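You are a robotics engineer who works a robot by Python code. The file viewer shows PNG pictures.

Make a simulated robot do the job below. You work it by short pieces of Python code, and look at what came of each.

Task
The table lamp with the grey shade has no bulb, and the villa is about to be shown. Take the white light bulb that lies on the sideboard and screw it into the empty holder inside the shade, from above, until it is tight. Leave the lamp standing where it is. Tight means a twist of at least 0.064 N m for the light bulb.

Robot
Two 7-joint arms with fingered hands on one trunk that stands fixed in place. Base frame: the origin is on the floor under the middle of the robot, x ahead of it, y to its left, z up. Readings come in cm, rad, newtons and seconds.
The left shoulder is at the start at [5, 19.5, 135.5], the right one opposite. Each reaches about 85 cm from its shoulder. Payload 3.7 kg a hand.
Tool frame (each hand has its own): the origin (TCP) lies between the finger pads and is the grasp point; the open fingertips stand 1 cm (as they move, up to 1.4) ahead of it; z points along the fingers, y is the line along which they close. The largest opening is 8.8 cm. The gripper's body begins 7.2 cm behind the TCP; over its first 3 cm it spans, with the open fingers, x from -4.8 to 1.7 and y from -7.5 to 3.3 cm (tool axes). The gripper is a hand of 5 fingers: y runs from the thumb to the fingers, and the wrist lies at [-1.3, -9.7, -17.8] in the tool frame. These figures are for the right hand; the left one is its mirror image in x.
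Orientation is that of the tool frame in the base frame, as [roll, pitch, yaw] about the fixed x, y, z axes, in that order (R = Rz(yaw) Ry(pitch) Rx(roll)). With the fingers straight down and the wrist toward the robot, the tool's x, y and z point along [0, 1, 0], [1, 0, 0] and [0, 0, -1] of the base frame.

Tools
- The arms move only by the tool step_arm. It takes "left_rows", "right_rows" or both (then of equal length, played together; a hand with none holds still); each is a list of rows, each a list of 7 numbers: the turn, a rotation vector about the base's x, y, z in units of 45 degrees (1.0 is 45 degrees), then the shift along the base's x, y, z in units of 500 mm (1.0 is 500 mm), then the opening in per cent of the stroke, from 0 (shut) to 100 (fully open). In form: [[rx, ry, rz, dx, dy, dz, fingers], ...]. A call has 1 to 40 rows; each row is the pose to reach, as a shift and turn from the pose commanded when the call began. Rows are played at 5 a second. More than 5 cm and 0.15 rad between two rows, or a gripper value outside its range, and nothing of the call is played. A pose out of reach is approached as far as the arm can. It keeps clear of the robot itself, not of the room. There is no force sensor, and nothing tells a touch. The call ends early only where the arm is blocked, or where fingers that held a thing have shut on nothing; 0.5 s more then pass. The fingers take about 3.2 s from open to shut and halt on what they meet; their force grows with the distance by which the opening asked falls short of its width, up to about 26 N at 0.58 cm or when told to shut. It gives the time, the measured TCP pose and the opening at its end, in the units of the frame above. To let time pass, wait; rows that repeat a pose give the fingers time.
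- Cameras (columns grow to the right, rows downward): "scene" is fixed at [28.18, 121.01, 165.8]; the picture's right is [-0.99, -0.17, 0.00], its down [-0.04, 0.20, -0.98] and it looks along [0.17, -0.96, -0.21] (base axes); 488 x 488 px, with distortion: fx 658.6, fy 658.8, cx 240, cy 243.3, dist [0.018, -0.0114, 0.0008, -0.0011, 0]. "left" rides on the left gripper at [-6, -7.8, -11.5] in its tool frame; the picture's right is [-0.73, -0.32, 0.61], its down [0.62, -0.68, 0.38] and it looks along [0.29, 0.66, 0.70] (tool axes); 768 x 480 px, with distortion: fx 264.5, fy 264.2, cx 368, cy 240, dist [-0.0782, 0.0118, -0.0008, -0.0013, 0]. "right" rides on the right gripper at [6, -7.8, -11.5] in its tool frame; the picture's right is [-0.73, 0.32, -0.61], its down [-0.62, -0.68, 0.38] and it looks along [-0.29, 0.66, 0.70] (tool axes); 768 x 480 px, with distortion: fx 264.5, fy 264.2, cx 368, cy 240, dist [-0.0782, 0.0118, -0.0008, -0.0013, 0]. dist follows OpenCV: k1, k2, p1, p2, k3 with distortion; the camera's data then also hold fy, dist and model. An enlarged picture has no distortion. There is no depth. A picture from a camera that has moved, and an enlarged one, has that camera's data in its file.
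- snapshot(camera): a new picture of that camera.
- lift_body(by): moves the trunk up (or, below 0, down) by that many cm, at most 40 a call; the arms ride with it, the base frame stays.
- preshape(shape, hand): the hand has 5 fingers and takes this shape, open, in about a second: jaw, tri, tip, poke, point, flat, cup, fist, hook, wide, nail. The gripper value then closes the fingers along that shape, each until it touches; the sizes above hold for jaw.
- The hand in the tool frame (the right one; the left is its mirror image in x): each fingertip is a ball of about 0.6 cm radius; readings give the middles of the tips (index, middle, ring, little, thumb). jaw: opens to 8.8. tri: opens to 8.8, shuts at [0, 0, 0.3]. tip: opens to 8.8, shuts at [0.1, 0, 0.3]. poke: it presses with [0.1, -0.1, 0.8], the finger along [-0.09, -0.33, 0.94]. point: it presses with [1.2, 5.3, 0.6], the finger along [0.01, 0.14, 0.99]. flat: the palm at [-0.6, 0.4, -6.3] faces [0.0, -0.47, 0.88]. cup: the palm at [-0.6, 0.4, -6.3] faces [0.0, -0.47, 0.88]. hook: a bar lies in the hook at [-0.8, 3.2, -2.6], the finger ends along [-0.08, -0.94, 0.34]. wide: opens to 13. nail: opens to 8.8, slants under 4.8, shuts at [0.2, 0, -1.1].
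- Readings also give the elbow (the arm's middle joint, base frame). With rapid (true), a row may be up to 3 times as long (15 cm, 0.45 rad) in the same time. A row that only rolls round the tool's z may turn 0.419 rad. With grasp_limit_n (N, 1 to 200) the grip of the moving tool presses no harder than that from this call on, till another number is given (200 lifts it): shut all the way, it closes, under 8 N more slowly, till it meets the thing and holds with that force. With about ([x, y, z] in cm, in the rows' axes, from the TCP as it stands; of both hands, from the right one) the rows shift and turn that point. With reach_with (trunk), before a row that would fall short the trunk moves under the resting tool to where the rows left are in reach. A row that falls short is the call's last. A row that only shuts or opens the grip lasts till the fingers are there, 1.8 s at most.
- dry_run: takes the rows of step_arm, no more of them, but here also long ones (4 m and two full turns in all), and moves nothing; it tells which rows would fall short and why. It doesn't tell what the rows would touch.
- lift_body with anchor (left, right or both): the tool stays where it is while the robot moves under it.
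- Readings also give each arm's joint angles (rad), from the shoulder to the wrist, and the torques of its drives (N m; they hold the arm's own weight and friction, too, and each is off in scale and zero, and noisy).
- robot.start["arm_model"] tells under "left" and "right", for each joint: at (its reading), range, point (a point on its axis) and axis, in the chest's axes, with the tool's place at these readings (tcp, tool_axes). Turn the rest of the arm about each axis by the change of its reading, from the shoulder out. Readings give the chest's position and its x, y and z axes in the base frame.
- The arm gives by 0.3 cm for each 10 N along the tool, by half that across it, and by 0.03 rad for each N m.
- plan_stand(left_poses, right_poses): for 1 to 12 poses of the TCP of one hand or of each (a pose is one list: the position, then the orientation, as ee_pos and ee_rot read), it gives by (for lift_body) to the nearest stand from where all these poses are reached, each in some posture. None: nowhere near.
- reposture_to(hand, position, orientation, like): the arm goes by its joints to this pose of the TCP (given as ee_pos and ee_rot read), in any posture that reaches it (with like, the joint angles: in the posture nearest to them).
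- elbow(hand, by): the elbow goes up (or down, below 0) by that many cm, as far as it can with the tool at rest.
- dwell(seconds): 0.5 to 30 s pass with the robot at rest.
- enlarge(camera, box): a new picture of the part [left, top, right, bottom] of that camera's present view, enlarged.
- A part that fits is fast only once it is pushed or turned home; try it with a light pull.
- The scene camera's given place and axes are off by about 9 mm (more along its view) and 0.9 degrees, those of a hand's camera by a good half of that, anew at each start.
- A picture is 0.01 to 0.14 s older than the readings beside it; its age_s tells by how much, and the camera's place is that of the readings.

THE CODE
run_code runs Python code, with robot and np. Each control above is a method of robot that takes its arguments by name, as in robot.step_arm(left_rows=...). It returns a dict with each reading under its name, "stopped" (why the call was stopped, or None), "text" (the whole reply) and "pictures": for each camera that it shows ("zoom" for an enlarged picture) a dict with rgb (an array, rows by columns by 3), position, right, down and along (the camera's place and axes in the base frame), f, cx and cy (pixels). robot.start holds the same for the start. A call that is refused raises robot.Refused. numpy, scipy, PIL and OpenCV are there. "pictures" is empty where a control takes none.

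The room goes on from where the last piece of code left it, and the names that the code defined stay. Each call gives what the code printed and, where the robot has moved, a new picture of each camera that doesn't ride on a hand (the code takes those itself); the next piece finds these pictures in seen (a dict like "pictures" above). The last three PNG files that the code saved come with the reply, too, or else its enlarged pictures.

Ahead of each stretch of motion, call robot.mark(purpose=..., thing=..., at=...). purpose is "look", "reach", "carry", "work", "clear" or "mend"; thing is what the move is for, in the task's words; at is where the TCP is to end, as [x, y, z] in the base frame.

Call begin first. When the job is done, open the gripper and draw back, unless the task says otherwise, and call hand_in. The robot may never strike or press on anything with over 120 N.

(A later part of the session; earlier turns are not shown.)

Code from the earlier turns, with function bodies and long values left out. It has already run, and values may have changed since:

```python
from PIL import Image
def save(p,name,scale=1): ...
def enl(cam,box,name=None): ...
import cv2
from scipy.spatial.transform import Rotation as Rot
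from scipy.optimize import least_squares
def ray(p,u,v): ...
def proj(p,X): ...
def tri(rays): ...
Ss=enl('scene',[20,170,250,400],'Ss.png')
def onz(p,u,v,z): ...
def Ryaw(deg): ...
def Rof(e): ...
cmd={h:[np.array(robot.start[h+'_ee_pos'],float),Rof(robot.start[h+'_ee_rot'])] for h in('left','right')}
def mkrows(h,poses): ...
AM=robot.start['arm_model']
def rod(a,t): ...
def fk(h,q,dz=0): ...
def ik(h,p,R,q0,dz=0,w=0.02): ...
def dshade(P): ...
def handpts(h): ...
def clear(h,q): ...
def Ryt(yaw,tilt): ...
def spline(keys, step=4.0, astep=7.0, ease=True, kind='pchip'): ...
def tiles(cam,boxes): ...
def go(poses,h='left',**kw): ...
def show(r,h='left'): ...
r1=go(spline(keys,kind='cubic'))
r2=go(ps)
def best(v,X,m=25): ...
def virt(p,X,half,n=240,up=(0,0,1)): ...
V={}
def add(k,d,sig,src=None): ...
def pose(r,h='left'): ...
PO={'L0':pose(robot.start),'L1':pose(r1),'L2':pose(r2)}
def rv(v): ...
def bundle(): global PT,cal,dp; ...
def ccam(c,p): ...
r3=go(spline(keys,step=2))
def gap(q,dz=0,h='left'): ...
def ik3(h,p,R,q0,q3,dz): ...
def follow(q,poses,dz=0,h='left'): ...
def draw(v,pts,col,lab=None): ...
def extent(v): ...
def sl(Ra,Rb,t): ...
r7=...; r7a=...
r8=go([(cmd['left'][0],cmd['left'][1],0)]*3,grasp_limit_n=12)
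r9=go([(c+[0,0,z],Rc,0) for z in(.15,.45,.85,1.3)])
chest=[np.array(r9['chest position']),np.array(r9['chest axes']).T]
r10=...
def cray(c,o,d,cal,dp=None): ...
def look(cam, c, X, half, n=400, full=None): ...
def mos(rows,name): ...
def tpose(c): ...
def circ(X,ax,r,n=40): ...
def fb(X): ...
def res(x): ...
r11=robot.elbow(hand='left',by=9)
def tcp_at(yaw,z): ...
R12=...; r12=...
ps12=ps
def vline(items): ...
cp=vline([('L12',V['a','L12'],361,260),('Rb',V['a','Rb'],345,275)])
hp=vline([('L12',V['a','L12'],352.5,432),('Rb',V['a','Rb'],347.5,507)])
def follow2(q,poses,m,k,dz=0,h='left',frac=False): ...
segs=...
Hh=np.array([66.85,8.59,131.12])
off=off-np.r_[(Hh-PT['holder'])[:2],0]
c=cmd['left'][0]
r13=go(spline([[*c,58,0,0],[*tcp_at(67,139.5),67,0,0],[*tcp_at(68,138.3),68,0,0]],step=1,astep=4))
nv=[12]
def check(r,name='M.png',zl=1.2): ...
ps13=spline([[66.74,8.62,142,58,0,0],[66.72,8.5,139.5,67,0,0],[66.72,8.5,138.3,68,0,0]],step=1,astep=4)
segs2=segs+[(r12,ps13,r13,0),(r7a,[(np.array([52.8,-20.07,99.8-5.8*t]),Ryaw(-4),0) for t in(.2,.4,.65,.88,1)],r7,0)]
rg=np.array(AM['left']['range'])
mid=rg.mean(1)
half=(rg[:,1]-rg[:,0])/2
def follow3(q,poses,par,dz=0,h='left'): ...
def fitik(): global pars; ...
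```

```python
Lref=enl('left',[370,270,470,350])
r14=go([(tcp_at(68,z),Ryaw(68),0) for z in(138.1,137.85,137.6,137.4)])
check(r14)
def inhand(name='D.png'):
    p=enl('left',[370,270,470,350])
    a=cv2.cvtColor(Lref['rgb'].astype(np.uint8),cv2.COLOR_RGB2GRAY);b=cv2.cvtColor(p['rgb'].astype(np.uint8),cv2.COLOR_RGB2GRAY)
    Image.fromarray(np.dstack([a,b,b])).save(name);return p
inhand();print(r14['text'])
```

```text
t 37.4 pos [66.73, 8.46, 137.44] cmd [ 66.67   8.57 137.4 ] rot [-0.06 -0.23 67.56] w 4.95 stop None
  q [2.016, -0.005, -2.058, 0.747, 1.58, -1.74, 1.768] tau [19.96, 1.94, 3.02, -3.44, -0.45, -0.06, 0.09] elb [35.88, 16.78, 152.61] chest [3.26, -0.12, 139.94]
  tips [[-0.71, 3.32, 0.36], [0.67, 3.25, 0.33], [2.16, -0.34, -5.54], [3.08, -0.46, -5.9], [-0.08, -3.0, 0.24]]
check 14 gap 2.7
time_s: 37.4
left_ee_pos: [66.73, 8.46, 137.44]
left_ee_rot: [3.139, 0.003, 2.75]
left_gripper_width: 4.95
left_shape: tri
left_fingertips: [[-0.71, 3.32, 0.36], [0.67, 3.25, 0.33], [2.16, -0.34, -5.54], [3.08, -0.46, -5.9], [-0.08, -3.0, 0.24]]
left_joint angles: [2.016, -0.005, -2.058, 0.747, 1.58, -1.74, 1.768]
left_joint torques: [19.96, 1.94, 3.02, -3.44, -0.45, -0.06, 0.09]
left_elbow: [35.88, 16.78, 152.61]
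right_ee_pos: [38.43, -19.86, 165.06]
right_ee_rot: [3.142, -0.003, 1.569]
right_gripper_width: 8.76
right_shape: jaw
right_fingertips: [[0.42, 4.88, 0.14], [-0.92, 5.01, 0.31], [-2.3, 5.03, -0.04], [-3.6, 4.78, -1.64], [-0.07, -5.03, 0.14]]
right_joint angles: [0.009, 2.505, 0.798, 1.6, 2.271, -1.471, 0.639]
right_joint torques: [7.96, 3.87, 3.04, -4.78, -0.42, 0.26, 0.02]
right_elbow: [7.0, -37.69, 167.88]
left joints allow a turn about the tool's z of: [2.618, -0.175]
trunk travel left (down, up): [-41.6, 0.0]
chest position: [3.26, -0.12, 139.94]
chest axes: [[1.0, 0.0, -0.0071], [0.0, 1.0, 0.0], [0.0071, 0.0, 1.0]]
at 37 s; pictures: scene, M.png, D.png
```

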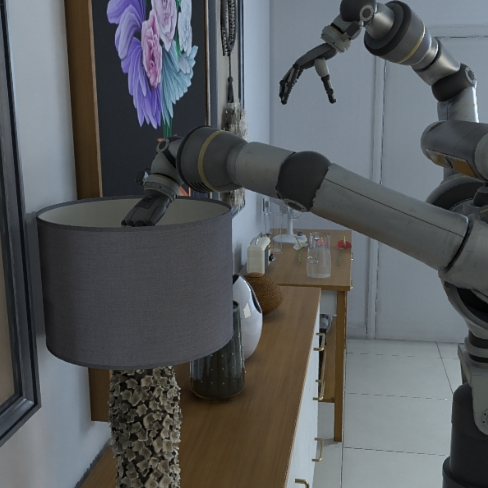

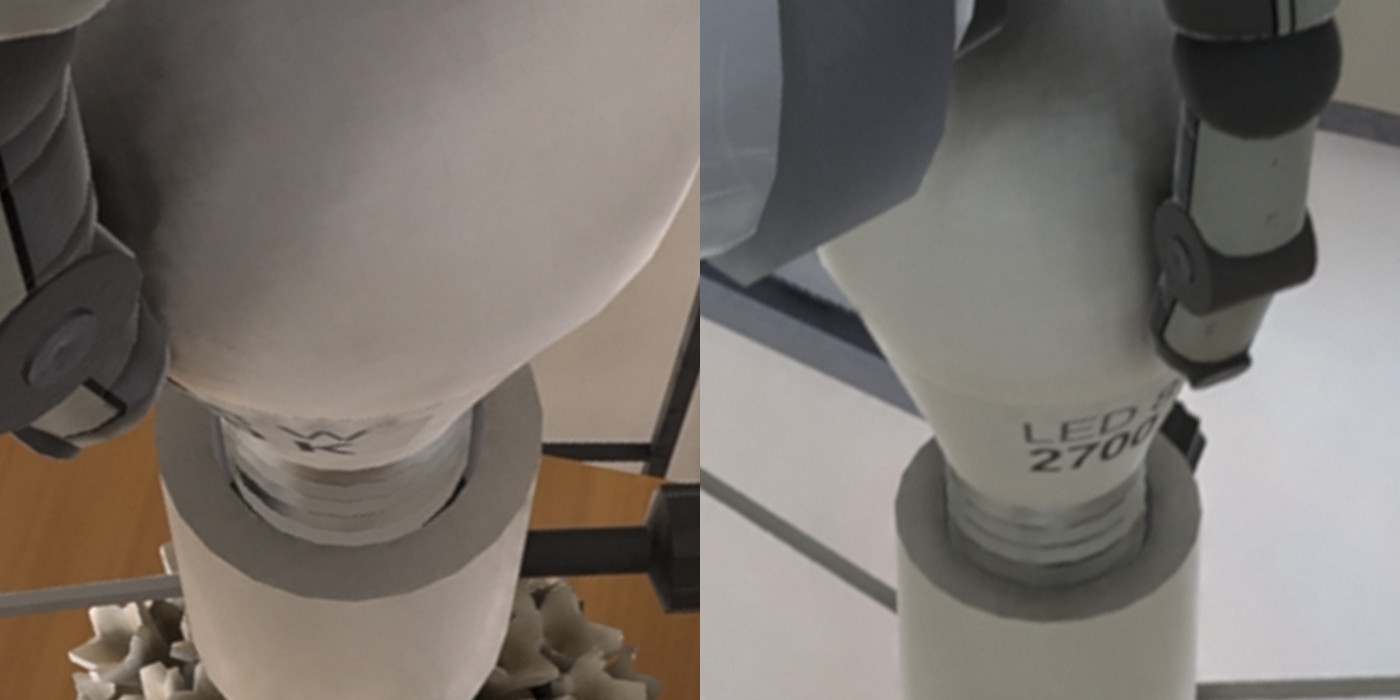

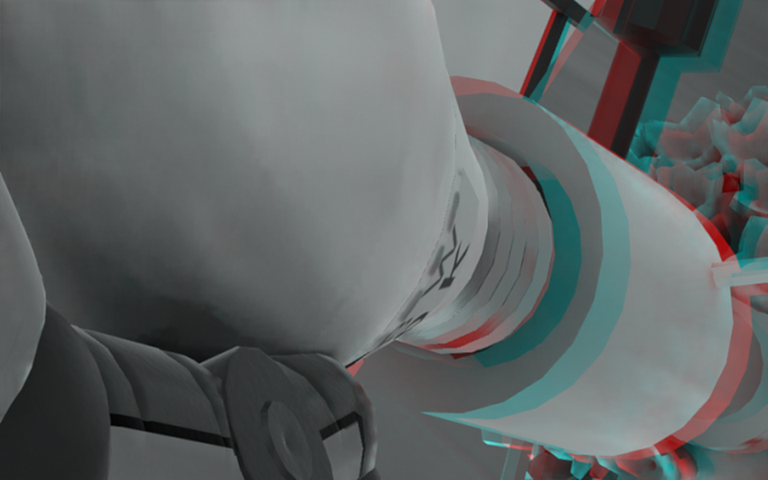

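```python
def gapr(r):
    global chest
    chest=[np.array(r['chest position']),np.array(r['chest axes']).T]
    e=np.array(r['left_ee_pos'])-fk('left',r['left_joint angles'])[0];chest[0]=chest[0]+e
    return gap(r['left_joint angles']),e
print(gapr(r14))
r15=go([(tcp_at(68,z),Ryaw(68),0) for z in(137.15,136.9)])
print(gapr(r15));check(r15);inhand();
```

```text
(np.float64(2.6237774145124177), array([-0.08,  0.01, -0.05]))
t 38.2 pos [66.88, 8.5, 136.94] cmd [ 66.67   8.57 136.9 ] rot [-0.06 -0.23 67.56] w 4.95 stop None
  q [2.011, -0.002, -2.056, 0.757, 1.576, -1.735, 1.777] tau [18.66, 1.68, 2.81, -3.4, -0.18, -0.47, -0.08] elb [36.03, 16.8, 152.5] chest [3.27, -0.15, 139.94]
  tips [[-0.78, 3.26, 0.34], [0.67, 3.25, 0.33], [2.16, -0.34, -5.54], [3.08, -0.46, -5.9], [-0.17, -2.97, 0.27]]
(np.float64(2.282475603373667), array([ 0.03,  0.16, -0.14]))
check 15 gap 2.3
at 38 s; pictures: scene, M.png, D.png
```

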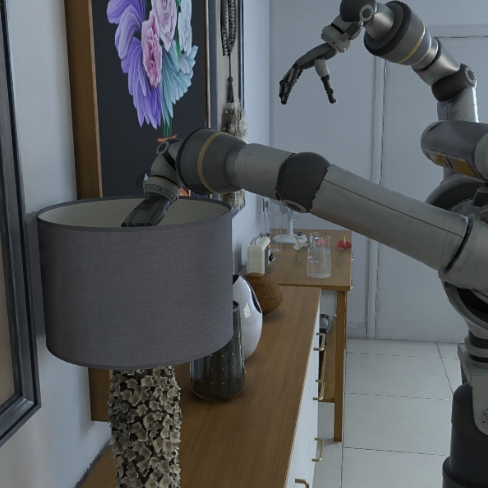

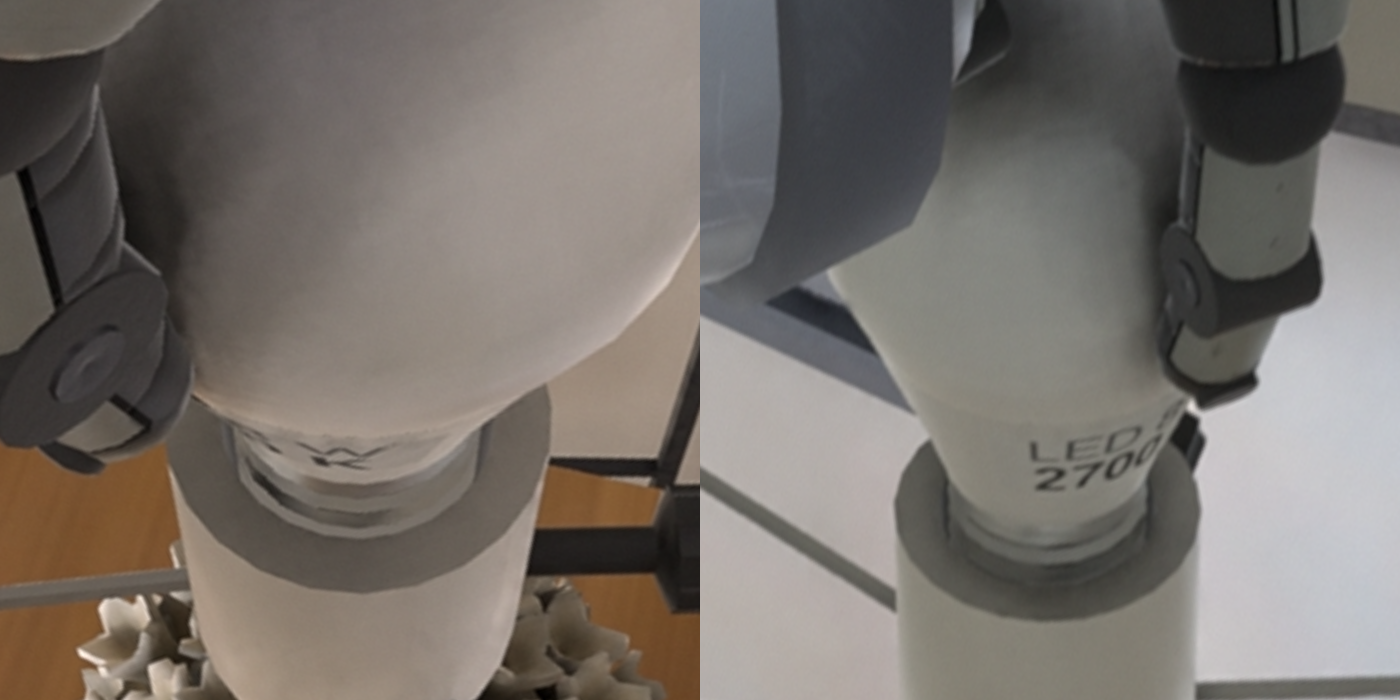

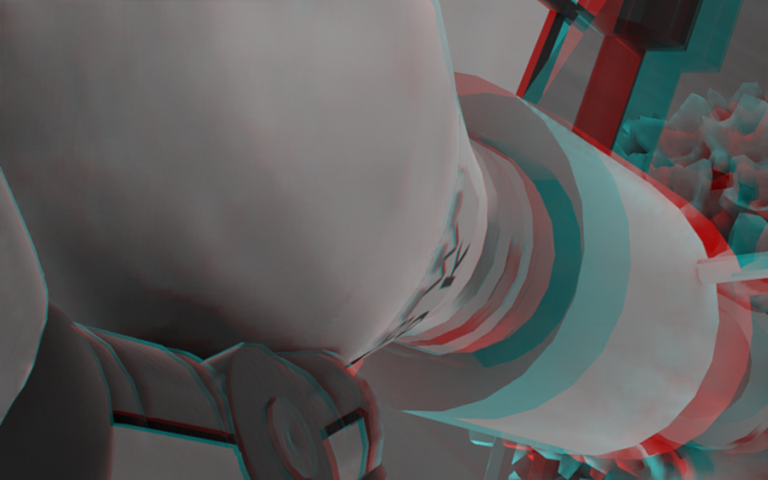

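```python
axT=np.array([0.15,0.1,0])
def lampref(): return [enl('right',[60,40,316,200]),enl('scene',[90,340,210,460])]
LR0=lampref()
def lampcheck():
    now=lampref();out=[]
    a,b=[cv2.cvtColor(p['rgb'].astype(np.uint8),cv2.COLOR_RGB2GRAY).astype(np.float32) for p in(LR0[1],now[1])]
    sh,_=cv2.phaseCorrelate(a[160:460,160:290],b[160:460,160:290],cv2.createHanningWindow((130,300),cv2.CV_32F))
    print('lamp body shift px (about 2.3 px per degree, 23 px per cm)',np.round(sh,2));return now
robot.mark(purpose='work',thing='white light bulb',at=[66.85,8.5,136.8])
r16=go([(tcp_at(y,136.9-(68-y)*.001),Ryaw(y),0) for y in(62,50,38,26,18)] if False else [(tcp_at(y,136.9-(68-y)*.001),Ryaw(y),0) for y in(62,54,46,38,30,22)])
print(gapr(r16));check(r16);inhand();lampcheck();
Sg=enl('scene',[110,90,270,250],'Sg.png')
```

```text
t 39.8 pos [66.73, 8.49, 136.84] cmd [ 66.63   8.5  136.85] rot [-0.11 -0.06 21.78] w 5.06 stop None
  q [2.07, 0.305, -1.953, 1.23, 1.464, -1.323, 1.299] tau [18.51, -0.93, 5.86, -2.55, -0.27, 0.7, 0.18] elb [34.79, 26.9, 154.12] chest [3.26, 0.11, 139.93]
  tips [[-0.71, 3.27, 0.4], [0.67, 3.25, 0.33], [2.16, -0.34, -5.54], [3.08, -0.46, -5.9], [0.02, -2.98, 0.19]]
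(np.float64(2.2676728004892923), array([-0.09, -0.07, -0.09]))
check 16 gap 2.3
lamp body shift px (about 2.3 px per degree, 23 px per cm) [ 0.47 -0.03]
at 40 s; pictures: scene, M.png, D.png, Sg.png
```

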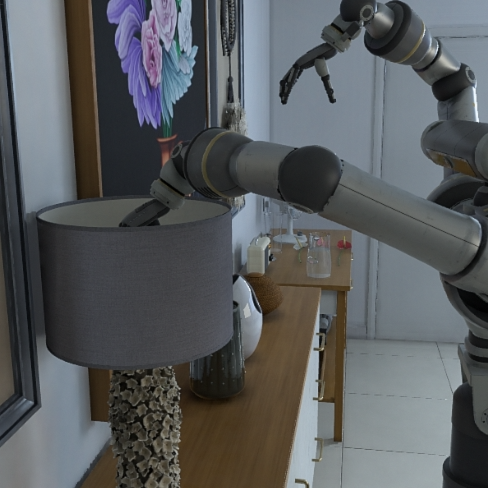

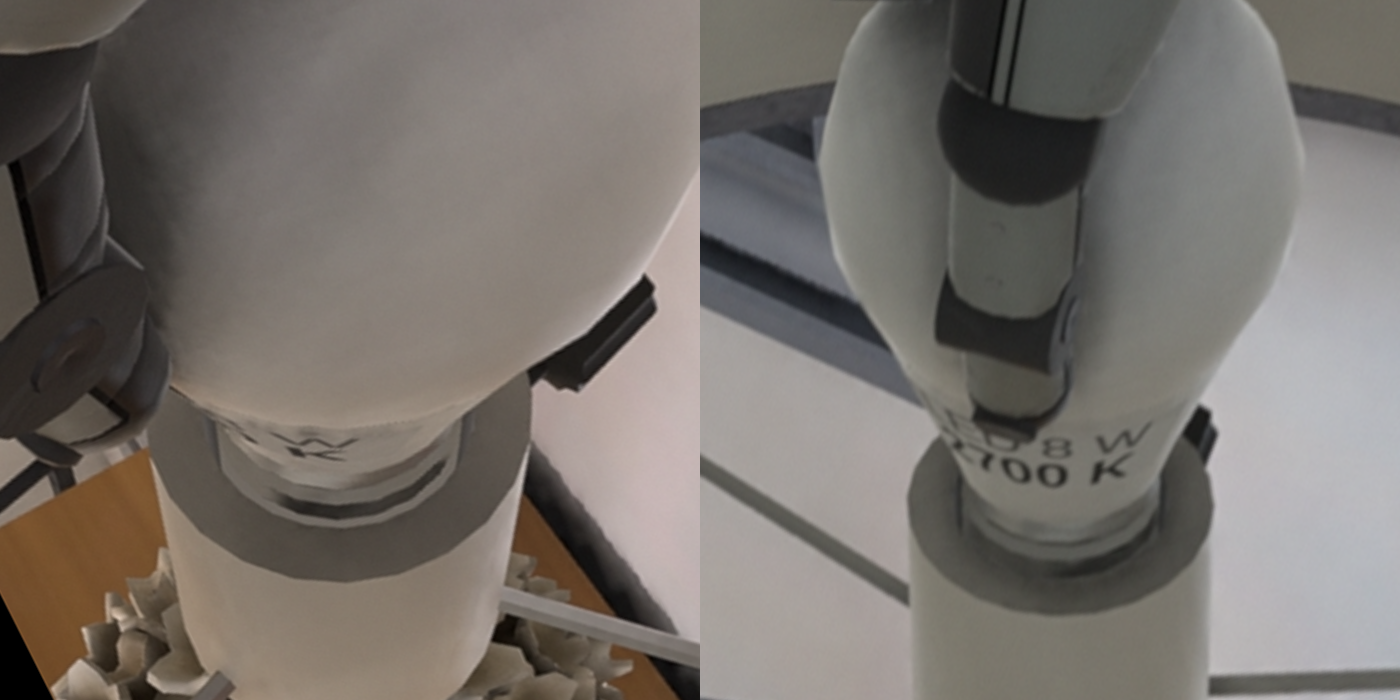

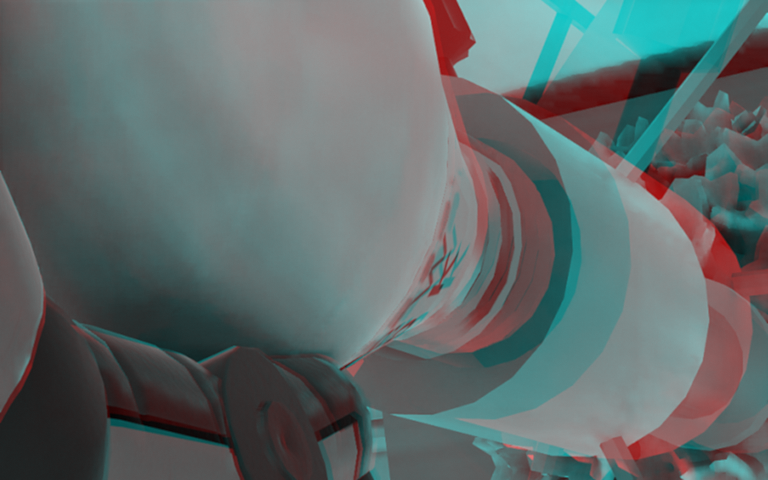

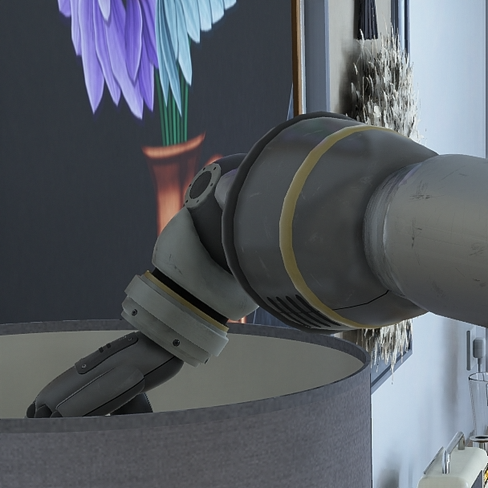

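```python
def gray(p): return cv2.cvtColor(p['rgb'].astype(np.uint8),cv2.COLOR_RGB2GRAY).astype(np.float32)
def shift1d(a,b,rngs=12):
    ga=np.gradient(a);gb=np.gradient(b);x=np.arange(len(a))
    ss=np.arange(-rngs,rngs,.02);sc=[np.sum(ga*np.interp(x+s,x,gb,0,0))/np.linalg.norm(np.interp(x+s,x,gb,0,0)) for s in ss];return ss[np.argmax(sc)]
from scipy.ndimage import gaussian_filter1d as gf
cS=ccam('S',Ss);dS=Hh-cS['position'];dS[2]=0;dS/=np.linalg.norm(dS);nS=np.cross(dS,[0,0,1])
cR=ccam('Rb',R12);dR=Hh-cR['position'];dR[2]=0;dR/=np.linalg.norm(dR);nR=np.cross(dR,[0,0,1])
eS=[Hh+sg*17.05*nS-2.5*dS for sg in(-1,1)]
refS=[gf(gray(virt(cS,e,3,120)).mean(0),1.5) for e in eS]
refR=gf(gray(V['chk',13][2])[630:665].mean(0),1.5)
seam=Hh+17.2*np.array([np.cos(np.radians(201)),np.sin(np.radians(201)),0])
refSeam=virt(ccam('Rb',LR0[0]),seam+[0,0,5],8,400)
def lean():
    p=ccam('S',enl('scene',[20,170,250,400]))
    s=[shift1d(r,gf(gray(virt(p,e,3,120)).mean(0),1.5))*.05 for r,e in zip(refS,eS)]
    b=look('right','Rb',Hh+[0,0,3],4.5,700,full=R12)
    t=shift1d(refR,gf(gray(b)[630:665].mean(0),1.5),50)*9/700
    d=np.linalg.solve([nS[:2],nR[:2]],[np.mean(s),t]);print('edges',np.round(s,2),round(t,2),'lean',d);return d
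d16=lean()
mos([[refSeam,virt(ccam('Rb',enl('right',[60,40,316,200])),seam+[0,0,5],8,400)]],'seam.png')
print(V['chk',13][2]['position'],V['chk',16][2]['position'])
a=gray(V['chk',15][2]);b=gray(V['chk',16][2]);Image.fromarray(np.dstack([a,b,b]).astype(np.uint8)).save('D.png')
```

```text
edges [ 0. -0.] 0.16 lean [ 0.05 -0.15]
[ 30.64 -13.74 176.64] [ 30.7  -13.65 176.68]
at 40 s; pictures: seam.png, D.png
```

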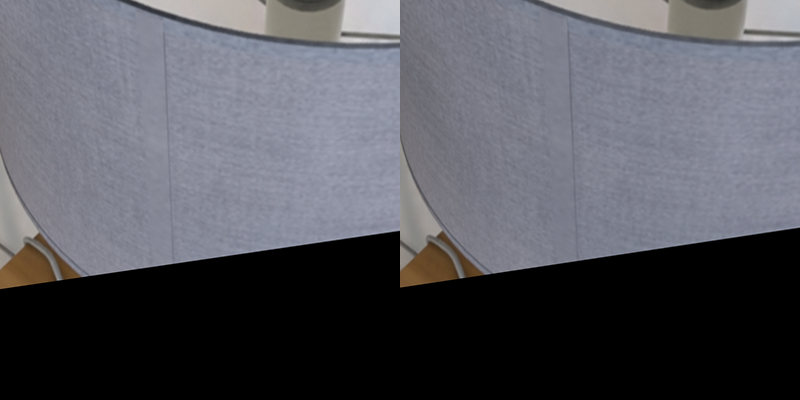

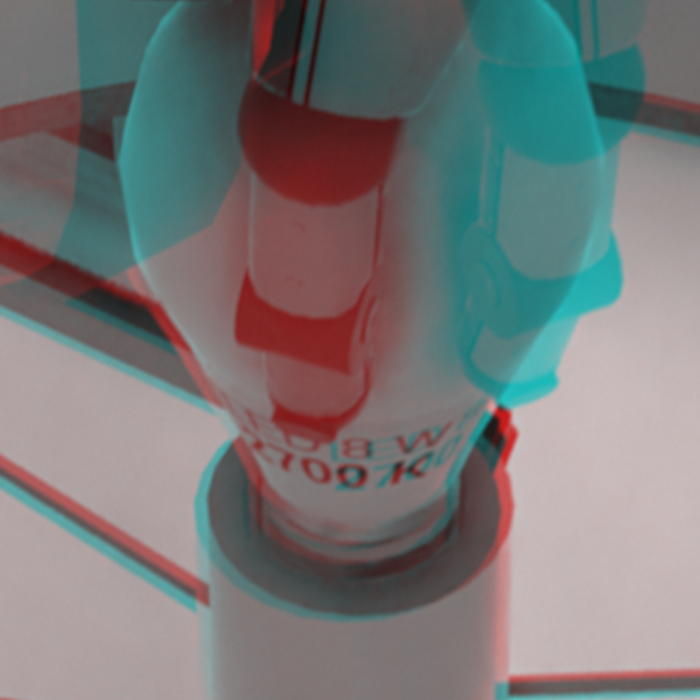

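```python
r17=go([(tcp_at(y,136.9-(68-y)*.001),Ryaw(y),0) for y in(16,8,0,-8,-16,-24,-30)])
print(gapr(r17));check(r17);inhand();lampcheck();lean()
Sg=enl('scene',[110,90,270,250],'Sg.png')
```

```text
t 41.6 pos [66.6, 8.71, 136.9] cmd [ 66.5   8.6 136.8] rot [ -0.13  -0.24 -30.18] w 5.01 stop None
  q [1.934, 0.492, -1.731, 1.223, 1.728, -1.052, 0.227] tau [18.83, -2.41, 6.7, -1.0, 0.48, 0.87, 0.18] elb [34.47, 32.76, 150.01] chest [3.22, 0.12, 139.81]
  tips [[-0.71, 3.27, 0.4], [0.67, 3.25, 0.33], [2.16, -0.34, -5.54], [3.08, -0.46, -5.9], [0.02, -2.98, 0.19]]
(np.float64(1.1701802264194043), array([-0.06, -0.02,  0.15]))
check 17 gap 1.2
lamp body shift px (about 2.3 px per degree, 23 px per cm) [ 0.77 -0.94]
edges [0.02 0.03] 0.17 lean [ 0.04 -0.18]
at 42 s; pictures: scene, M.png, D.png, Sg.png
```

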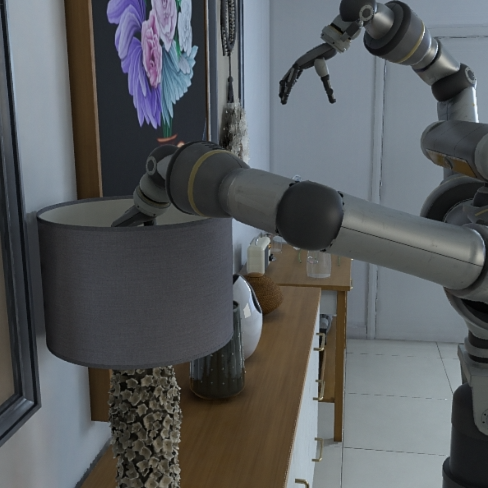

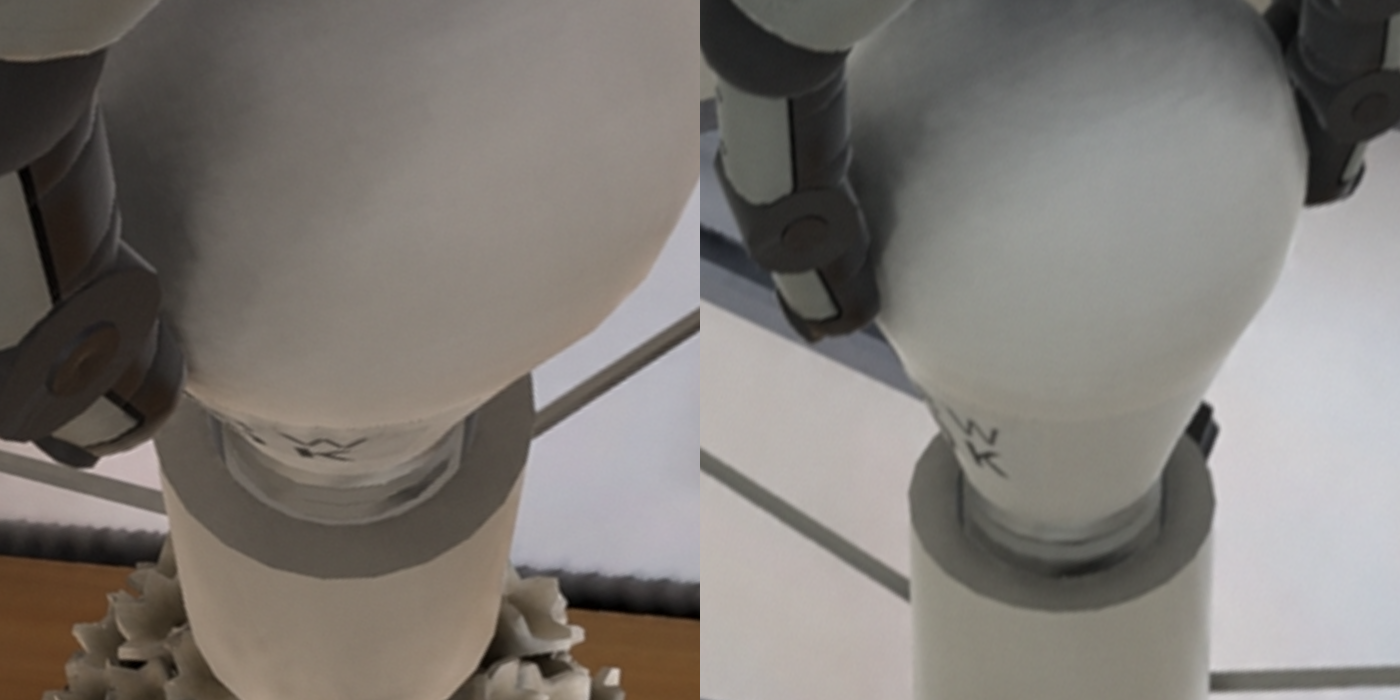

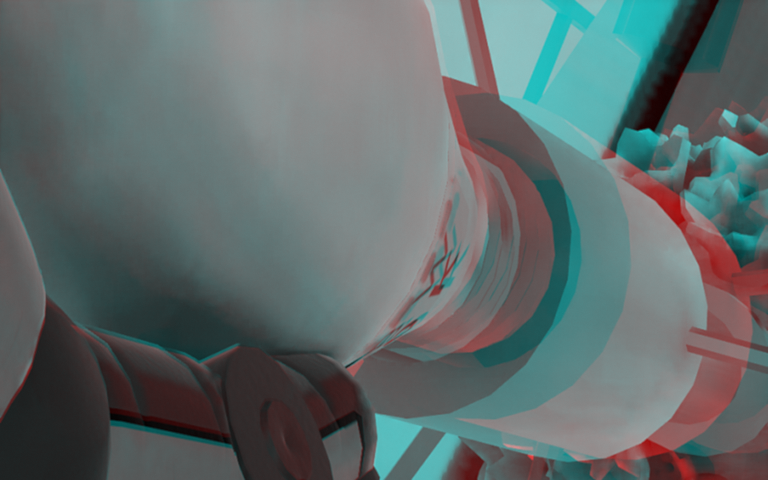

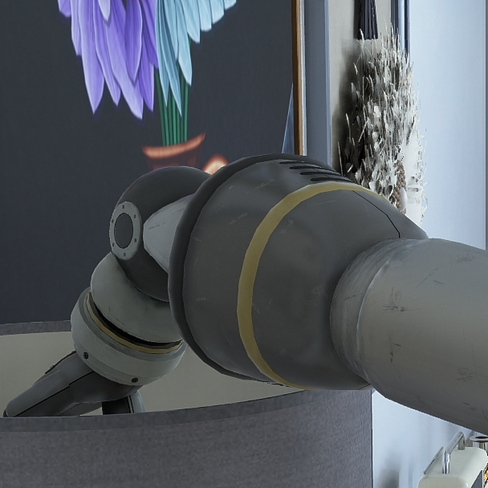

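```python
r18=go([(cmd['left'][0],cmd['left'][1],85),(tcp_at(-29,137.4),Ryaw(-29),85)])
print(gapr(r18));check(r18);inhand();lampcheck();lean()
a=gray(V['chk',17][2]);b=gray(V['chk',18][2]);Image.fromarray(np.dstack([a,b,b]).astype(np.uint8)).save('D2.png')
```

```text
t 43.5 pos [66.5, 8.41, 137.39] cmd [ 66.5   8.6 137.4] rot [ -0.15  -0.12 -29.15] w 7.53 stop None
  q [1.944, 0.485, -1.731, 1.222, 1.723, -1.063, 0.25] tau [18.89, -0.52, 5.52, -1.65, -0.11, 0.53, 0.11] elb [34.36, 32.34, 150.71] chest [3.26, -0.08, 139.95]
  tips [[-0.68, 4.29, 0.39], [0.67, 4.38, 0.31], [2.08, -0.56, -4.59], [3.14, -0.66, -5.3], [0.01, -4.51, 0.2]]
(np.float64(1.524997432407077), array([-0.09,  0.1 , -0.04]))
check 18 gap 1.5
lamp body shift px (about 2.3 px per degree, 23 px per cm) [0.39 0.01]
edges [ 0. -0.] 0.0 lean [ 0. -0.]
at 43 s; pictures: scene, M.png, D.png, D2.png
```

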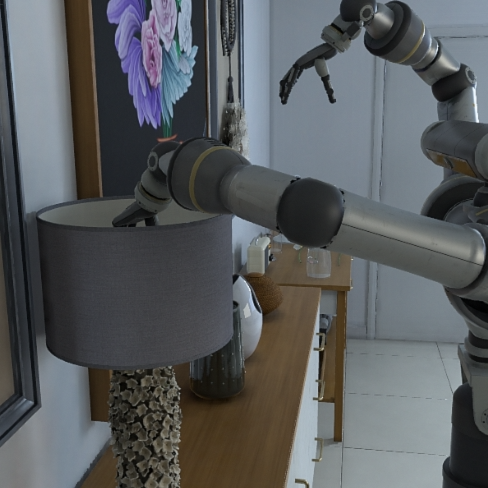

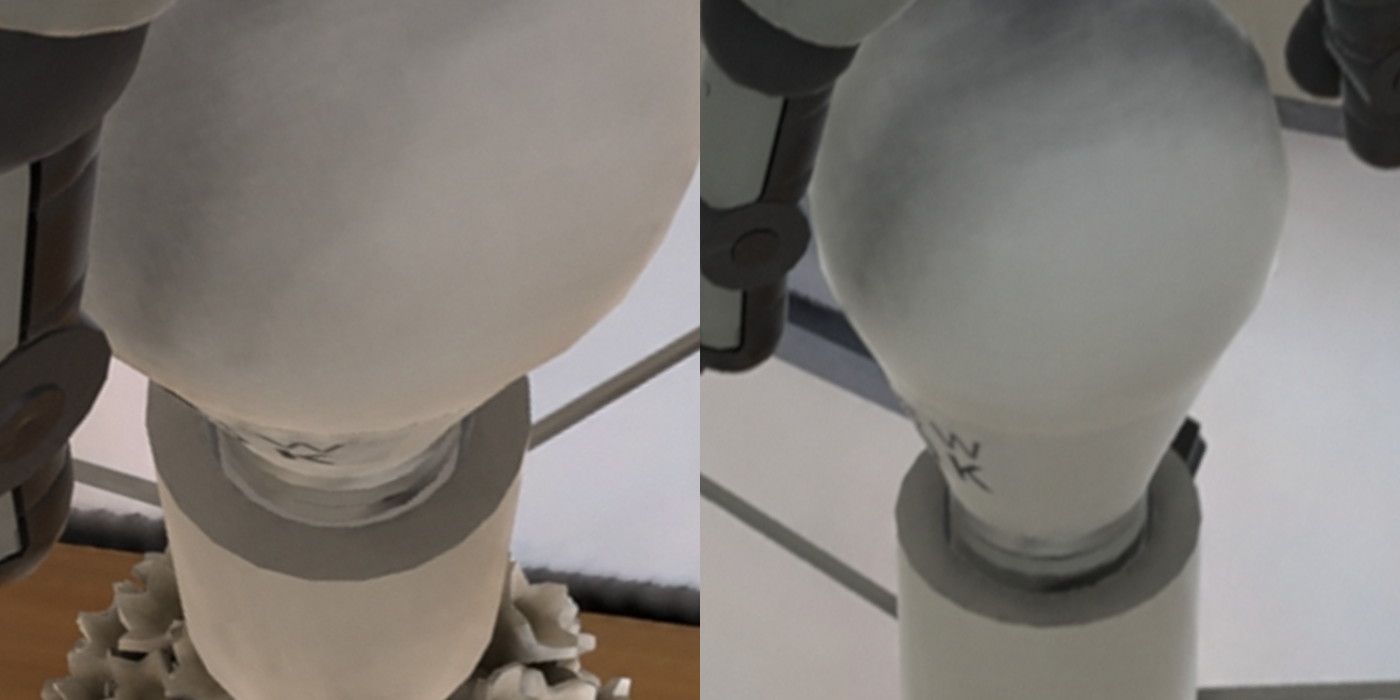

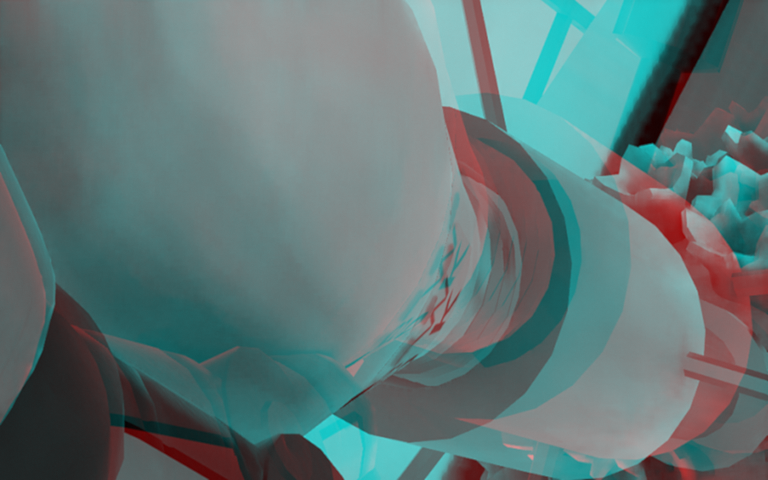

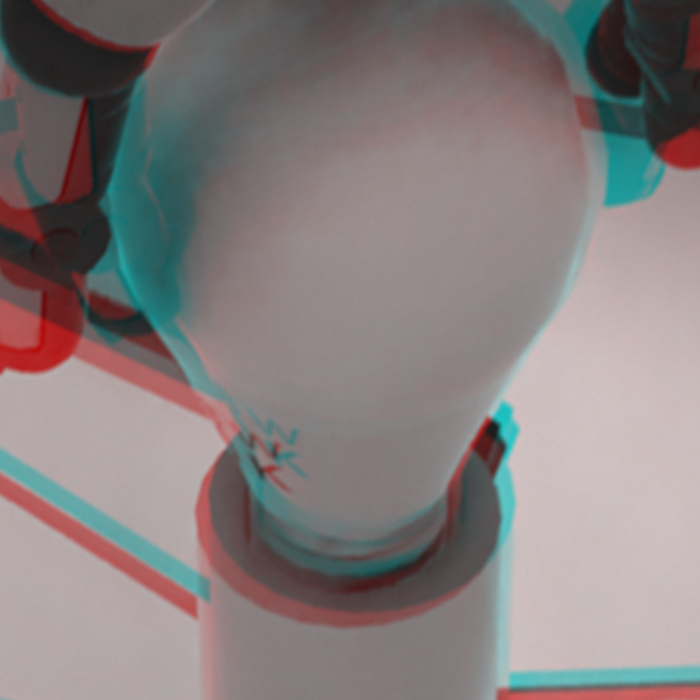

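```python
Hc=np.array([66.98,8.70,0]);aC=np.array([-0.146,0.253,0])
def tcp_at(yaw,z):
    p=Hc-Ryaw(yaw)@aC;p[2]=z;return p
def sweep(y0,y1,z0,z1,g,step):
    n=int(np.ceil(abs(y1-y0)/step+1));w=np.ones(n);w[0]=w[-1]=.5;t=np.cumsum(w)/w.sum()
    return [(tcp_at(y0+(y1-y0)*s,z0+(z1-z0)*s),Ryaw(y0+(y1-y0)*s),g) for s in t]
def unwrap(c,p,zc):
    az=np.radians(np.arange(0,360,1/3));hh=np.linspace(3.2,-0.8,120)
    A,Hg=np.meshgrid(az,hh);r=1.31+0.36*np.maximum(Hg,0)
    X=np.stack([Hh[0]+r*np.cos(A),Hh[1]+r*np.sin(A),zc+Hg],-1);v=ccam(c,p)
    q=proj(v,X.reshape(-1,3)).reshape(*A.shape,2).astype(np.float32)
    im=cv2.remap(v['rgb'],q[...,0],q[...,1],cv2.INTER_LINEAR)
    d=v['position']-Hh;vis=np.cos(A-np.arctan2(d[1],d[0]))>0.35
    im=np.clip(im*1.6,0,255).astype(np.uint8);im[~vis]=0
    for a in range(0,360,30): cv2.putText(im,'|%d'%a,(a*3-2,115),0,.4,(255,255,0))
    return im
def strips(ids,name='U.png',zc=131.85):
    Image.fromarray(np.vstack([np.vstack([unwrap(V['chk',i][0],V['chk',i][1],zc),unwrap('Rb',V['chk',i][2],zc),np.full((4,1080,3),255,np.uint8)]) for i in ids])).save(name)
try:
    r19=go(sweep(-29,70,137.4,137.45,85,16));fast=True
except robot.Refused as e:
    print(e);fast=False
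    r19=go(sweep(-29,70,137.4,137.45,85,8.4))
print(gapr(r19));check(r19);inhand();lampcheck();strips([15,16,17,18,19])
```

```text
t 45.5 pos [66.8, 8.41, 137.61] cmd [ 66.76   8.51 137.45] rot [-0.33  0.04 70.08] w 7.53 stop None
  q [2.0, -0.03, -2.049, 0.688, 1.578, -1.768, 1.772] tau [19.55, 2.18, 2.7, -3.2, -0.38, -0.1, 0.07] elb [35.94, 16.0, 152.09] chest [3.28, -0.09, 140.0]
  tips [[-0.68, 4.29, 0.39], [0.67, 4.38, 0.31], [2.08, -0.56, -4.59], [3.03, -0.81, -5.18], [0.01, -4.51, 0.2]]
(np.float64(2.6586634262064672), array([-0.05,  0.09,  0.02]))
check 19 gap 2.7
lamp body shift px (about 2.3 px per degree, 23 px per cm) [0.4 0. ]
at 45 s; pictures: scene, M.png, D.png, U.png
```

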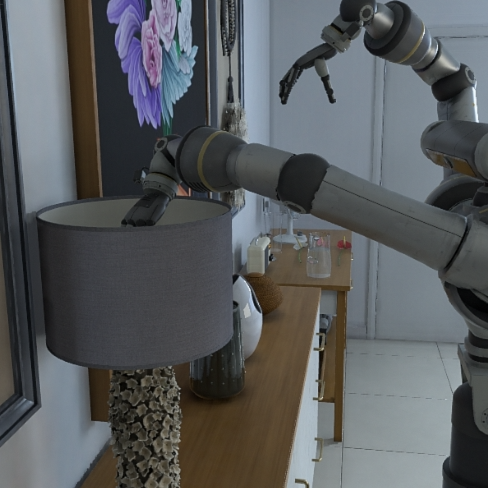

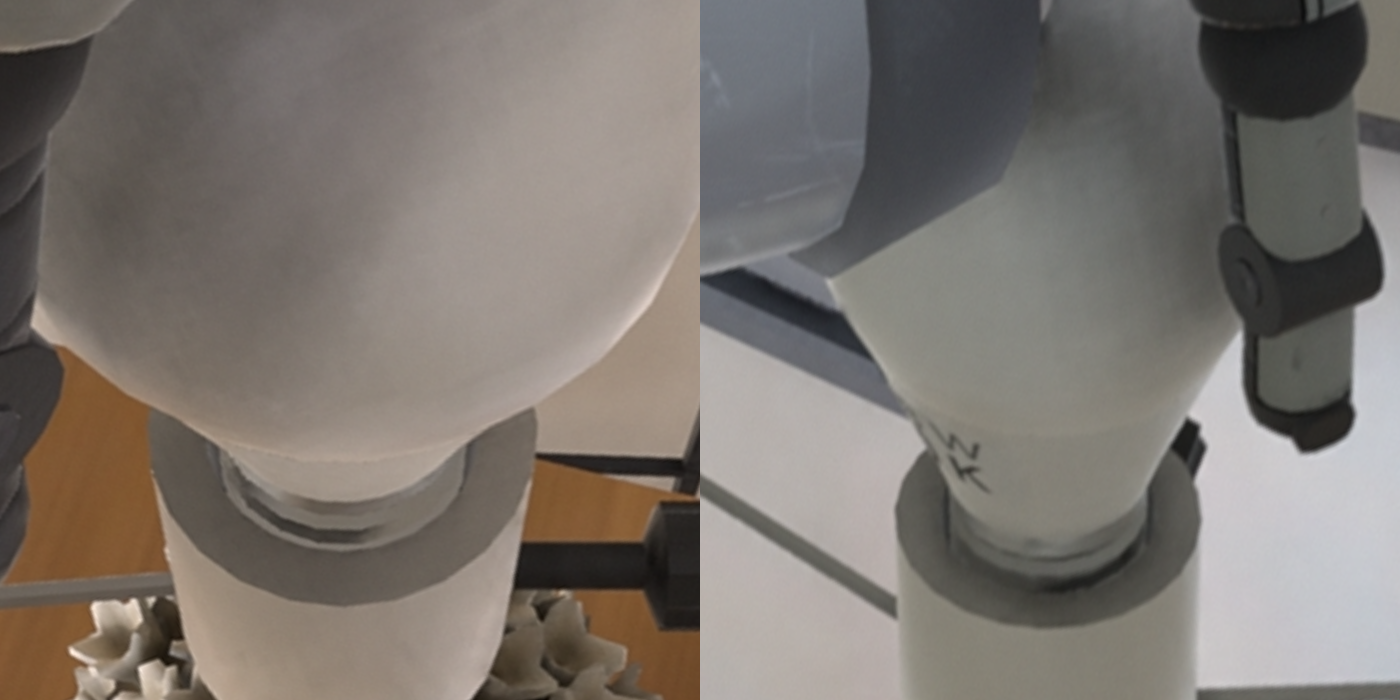

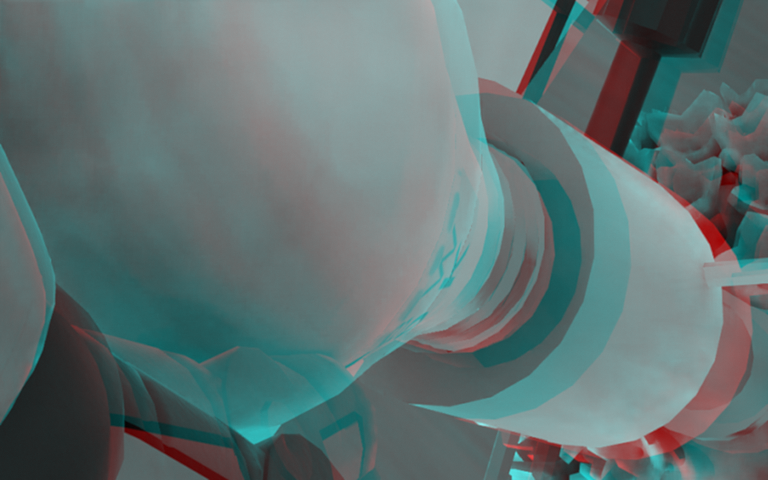

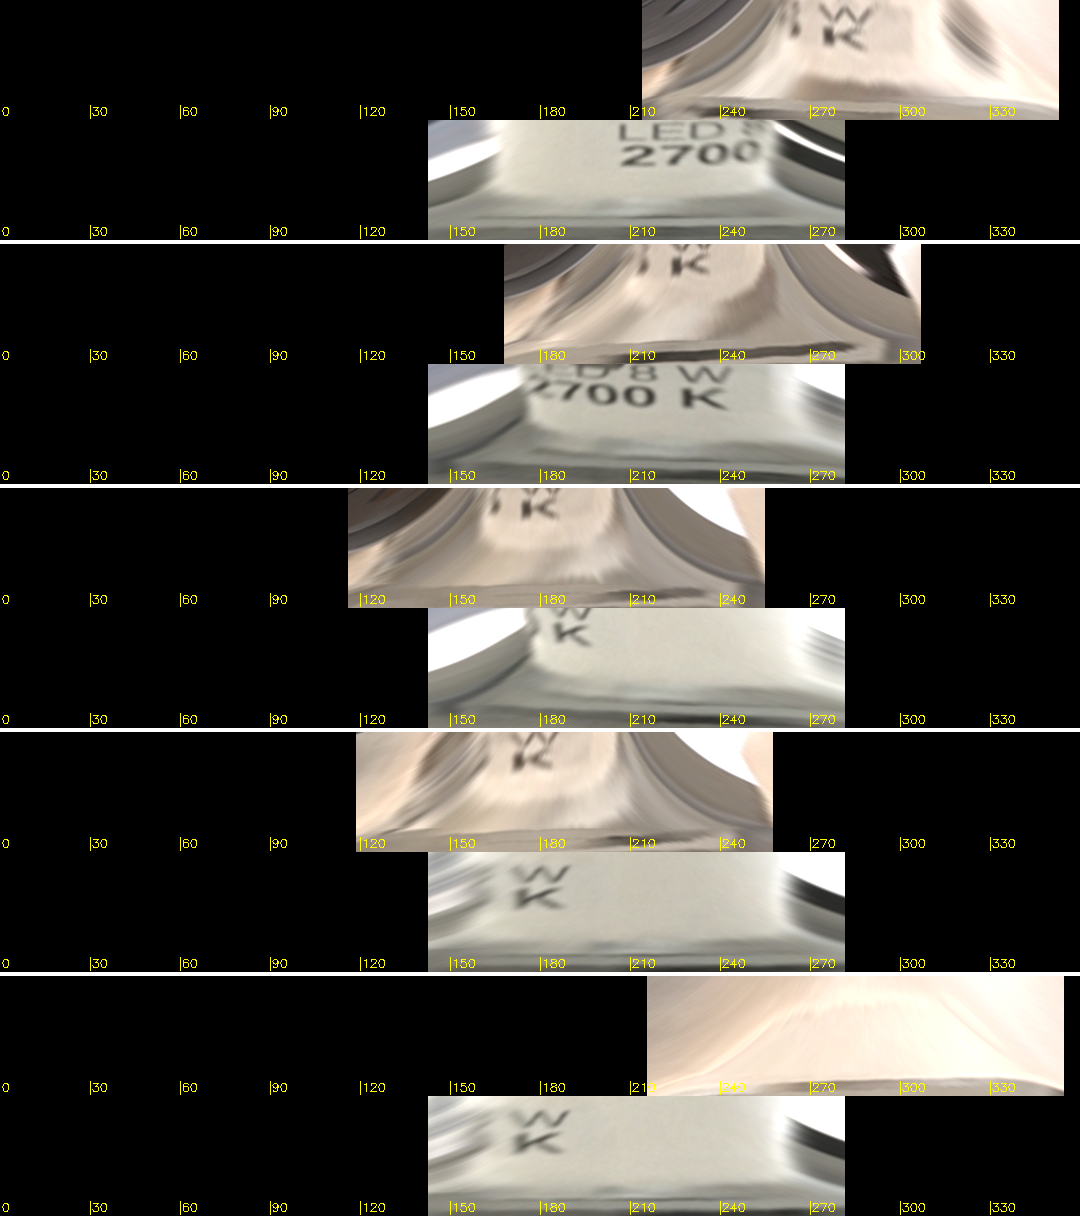

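```python
def close(N): return go([(cmd['left'][0],cmd['left'][1],0)],grasp_limit_n=N)
close(8)
r20=go(sweep(70,-33,137.42,137.3,0,11))
print(gapr(r20));check(r20);inhand();lampcheck();lean();strips([19,20],zc=132.1)
```

```text
t 47.2 pos [66.81, 8.45, 137.61] cmd [ 66.76   8.51 137.45] rot [-0.14  0.09 69.63] w 5.43 stop None
  q [2.0, -0.028, -2.049, 0.691, 1.576, -1.766, 1.768] tau [19.93, 1.63, 3.09, -3.09, -0.28, 0.01, 0.02] elb [36.03, 15.8, 152.23] chest [3.28, -0.05, 140.0]
  tips [[-0.77, 3.58, 0.3], [0.69, 3.62, 0.24], [2.13, -0.64, -4.9], [3.04, -0.68, -5.55], [0.02, -3.09, 0.3]]
t 49.9 pos [66.84, 8.88, 137.37] cmd [ 66.85   8.96 137.3 ] rot [ -0.12   0.   -33.39] w 5.38 stop None
  q [1.923, 0.485, -1.705, 1.176, 1.772, -1.072, 0.12] tau [18.11, -0.15, 5.39, -2.46, -0.29, 0.68, -0.07] elb [34.28, 32.5, 150.06] chest [3.15, -0.07, 139.92]
  tips [[-0.69, 3.51, 0.35], [0.76, 3.34, 0.32], [2.08, -0.38, -5.53], [3.08, -0.49, -5.95], [-0.05, -3.23, 0.29]]
(np.float64(1.3348847382981173), array([-0.01,  0.06, -0.04]))
check 20 gap 1.3
lamp body shift px (about 2.3 px per degree, 23 px per cm) [0.34 0.01]
edges [ 0.   -0.01] -0.08 lean [-0.02  0.08]
at 50 s; pictures: scene, M.png, D.png, U.png
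```

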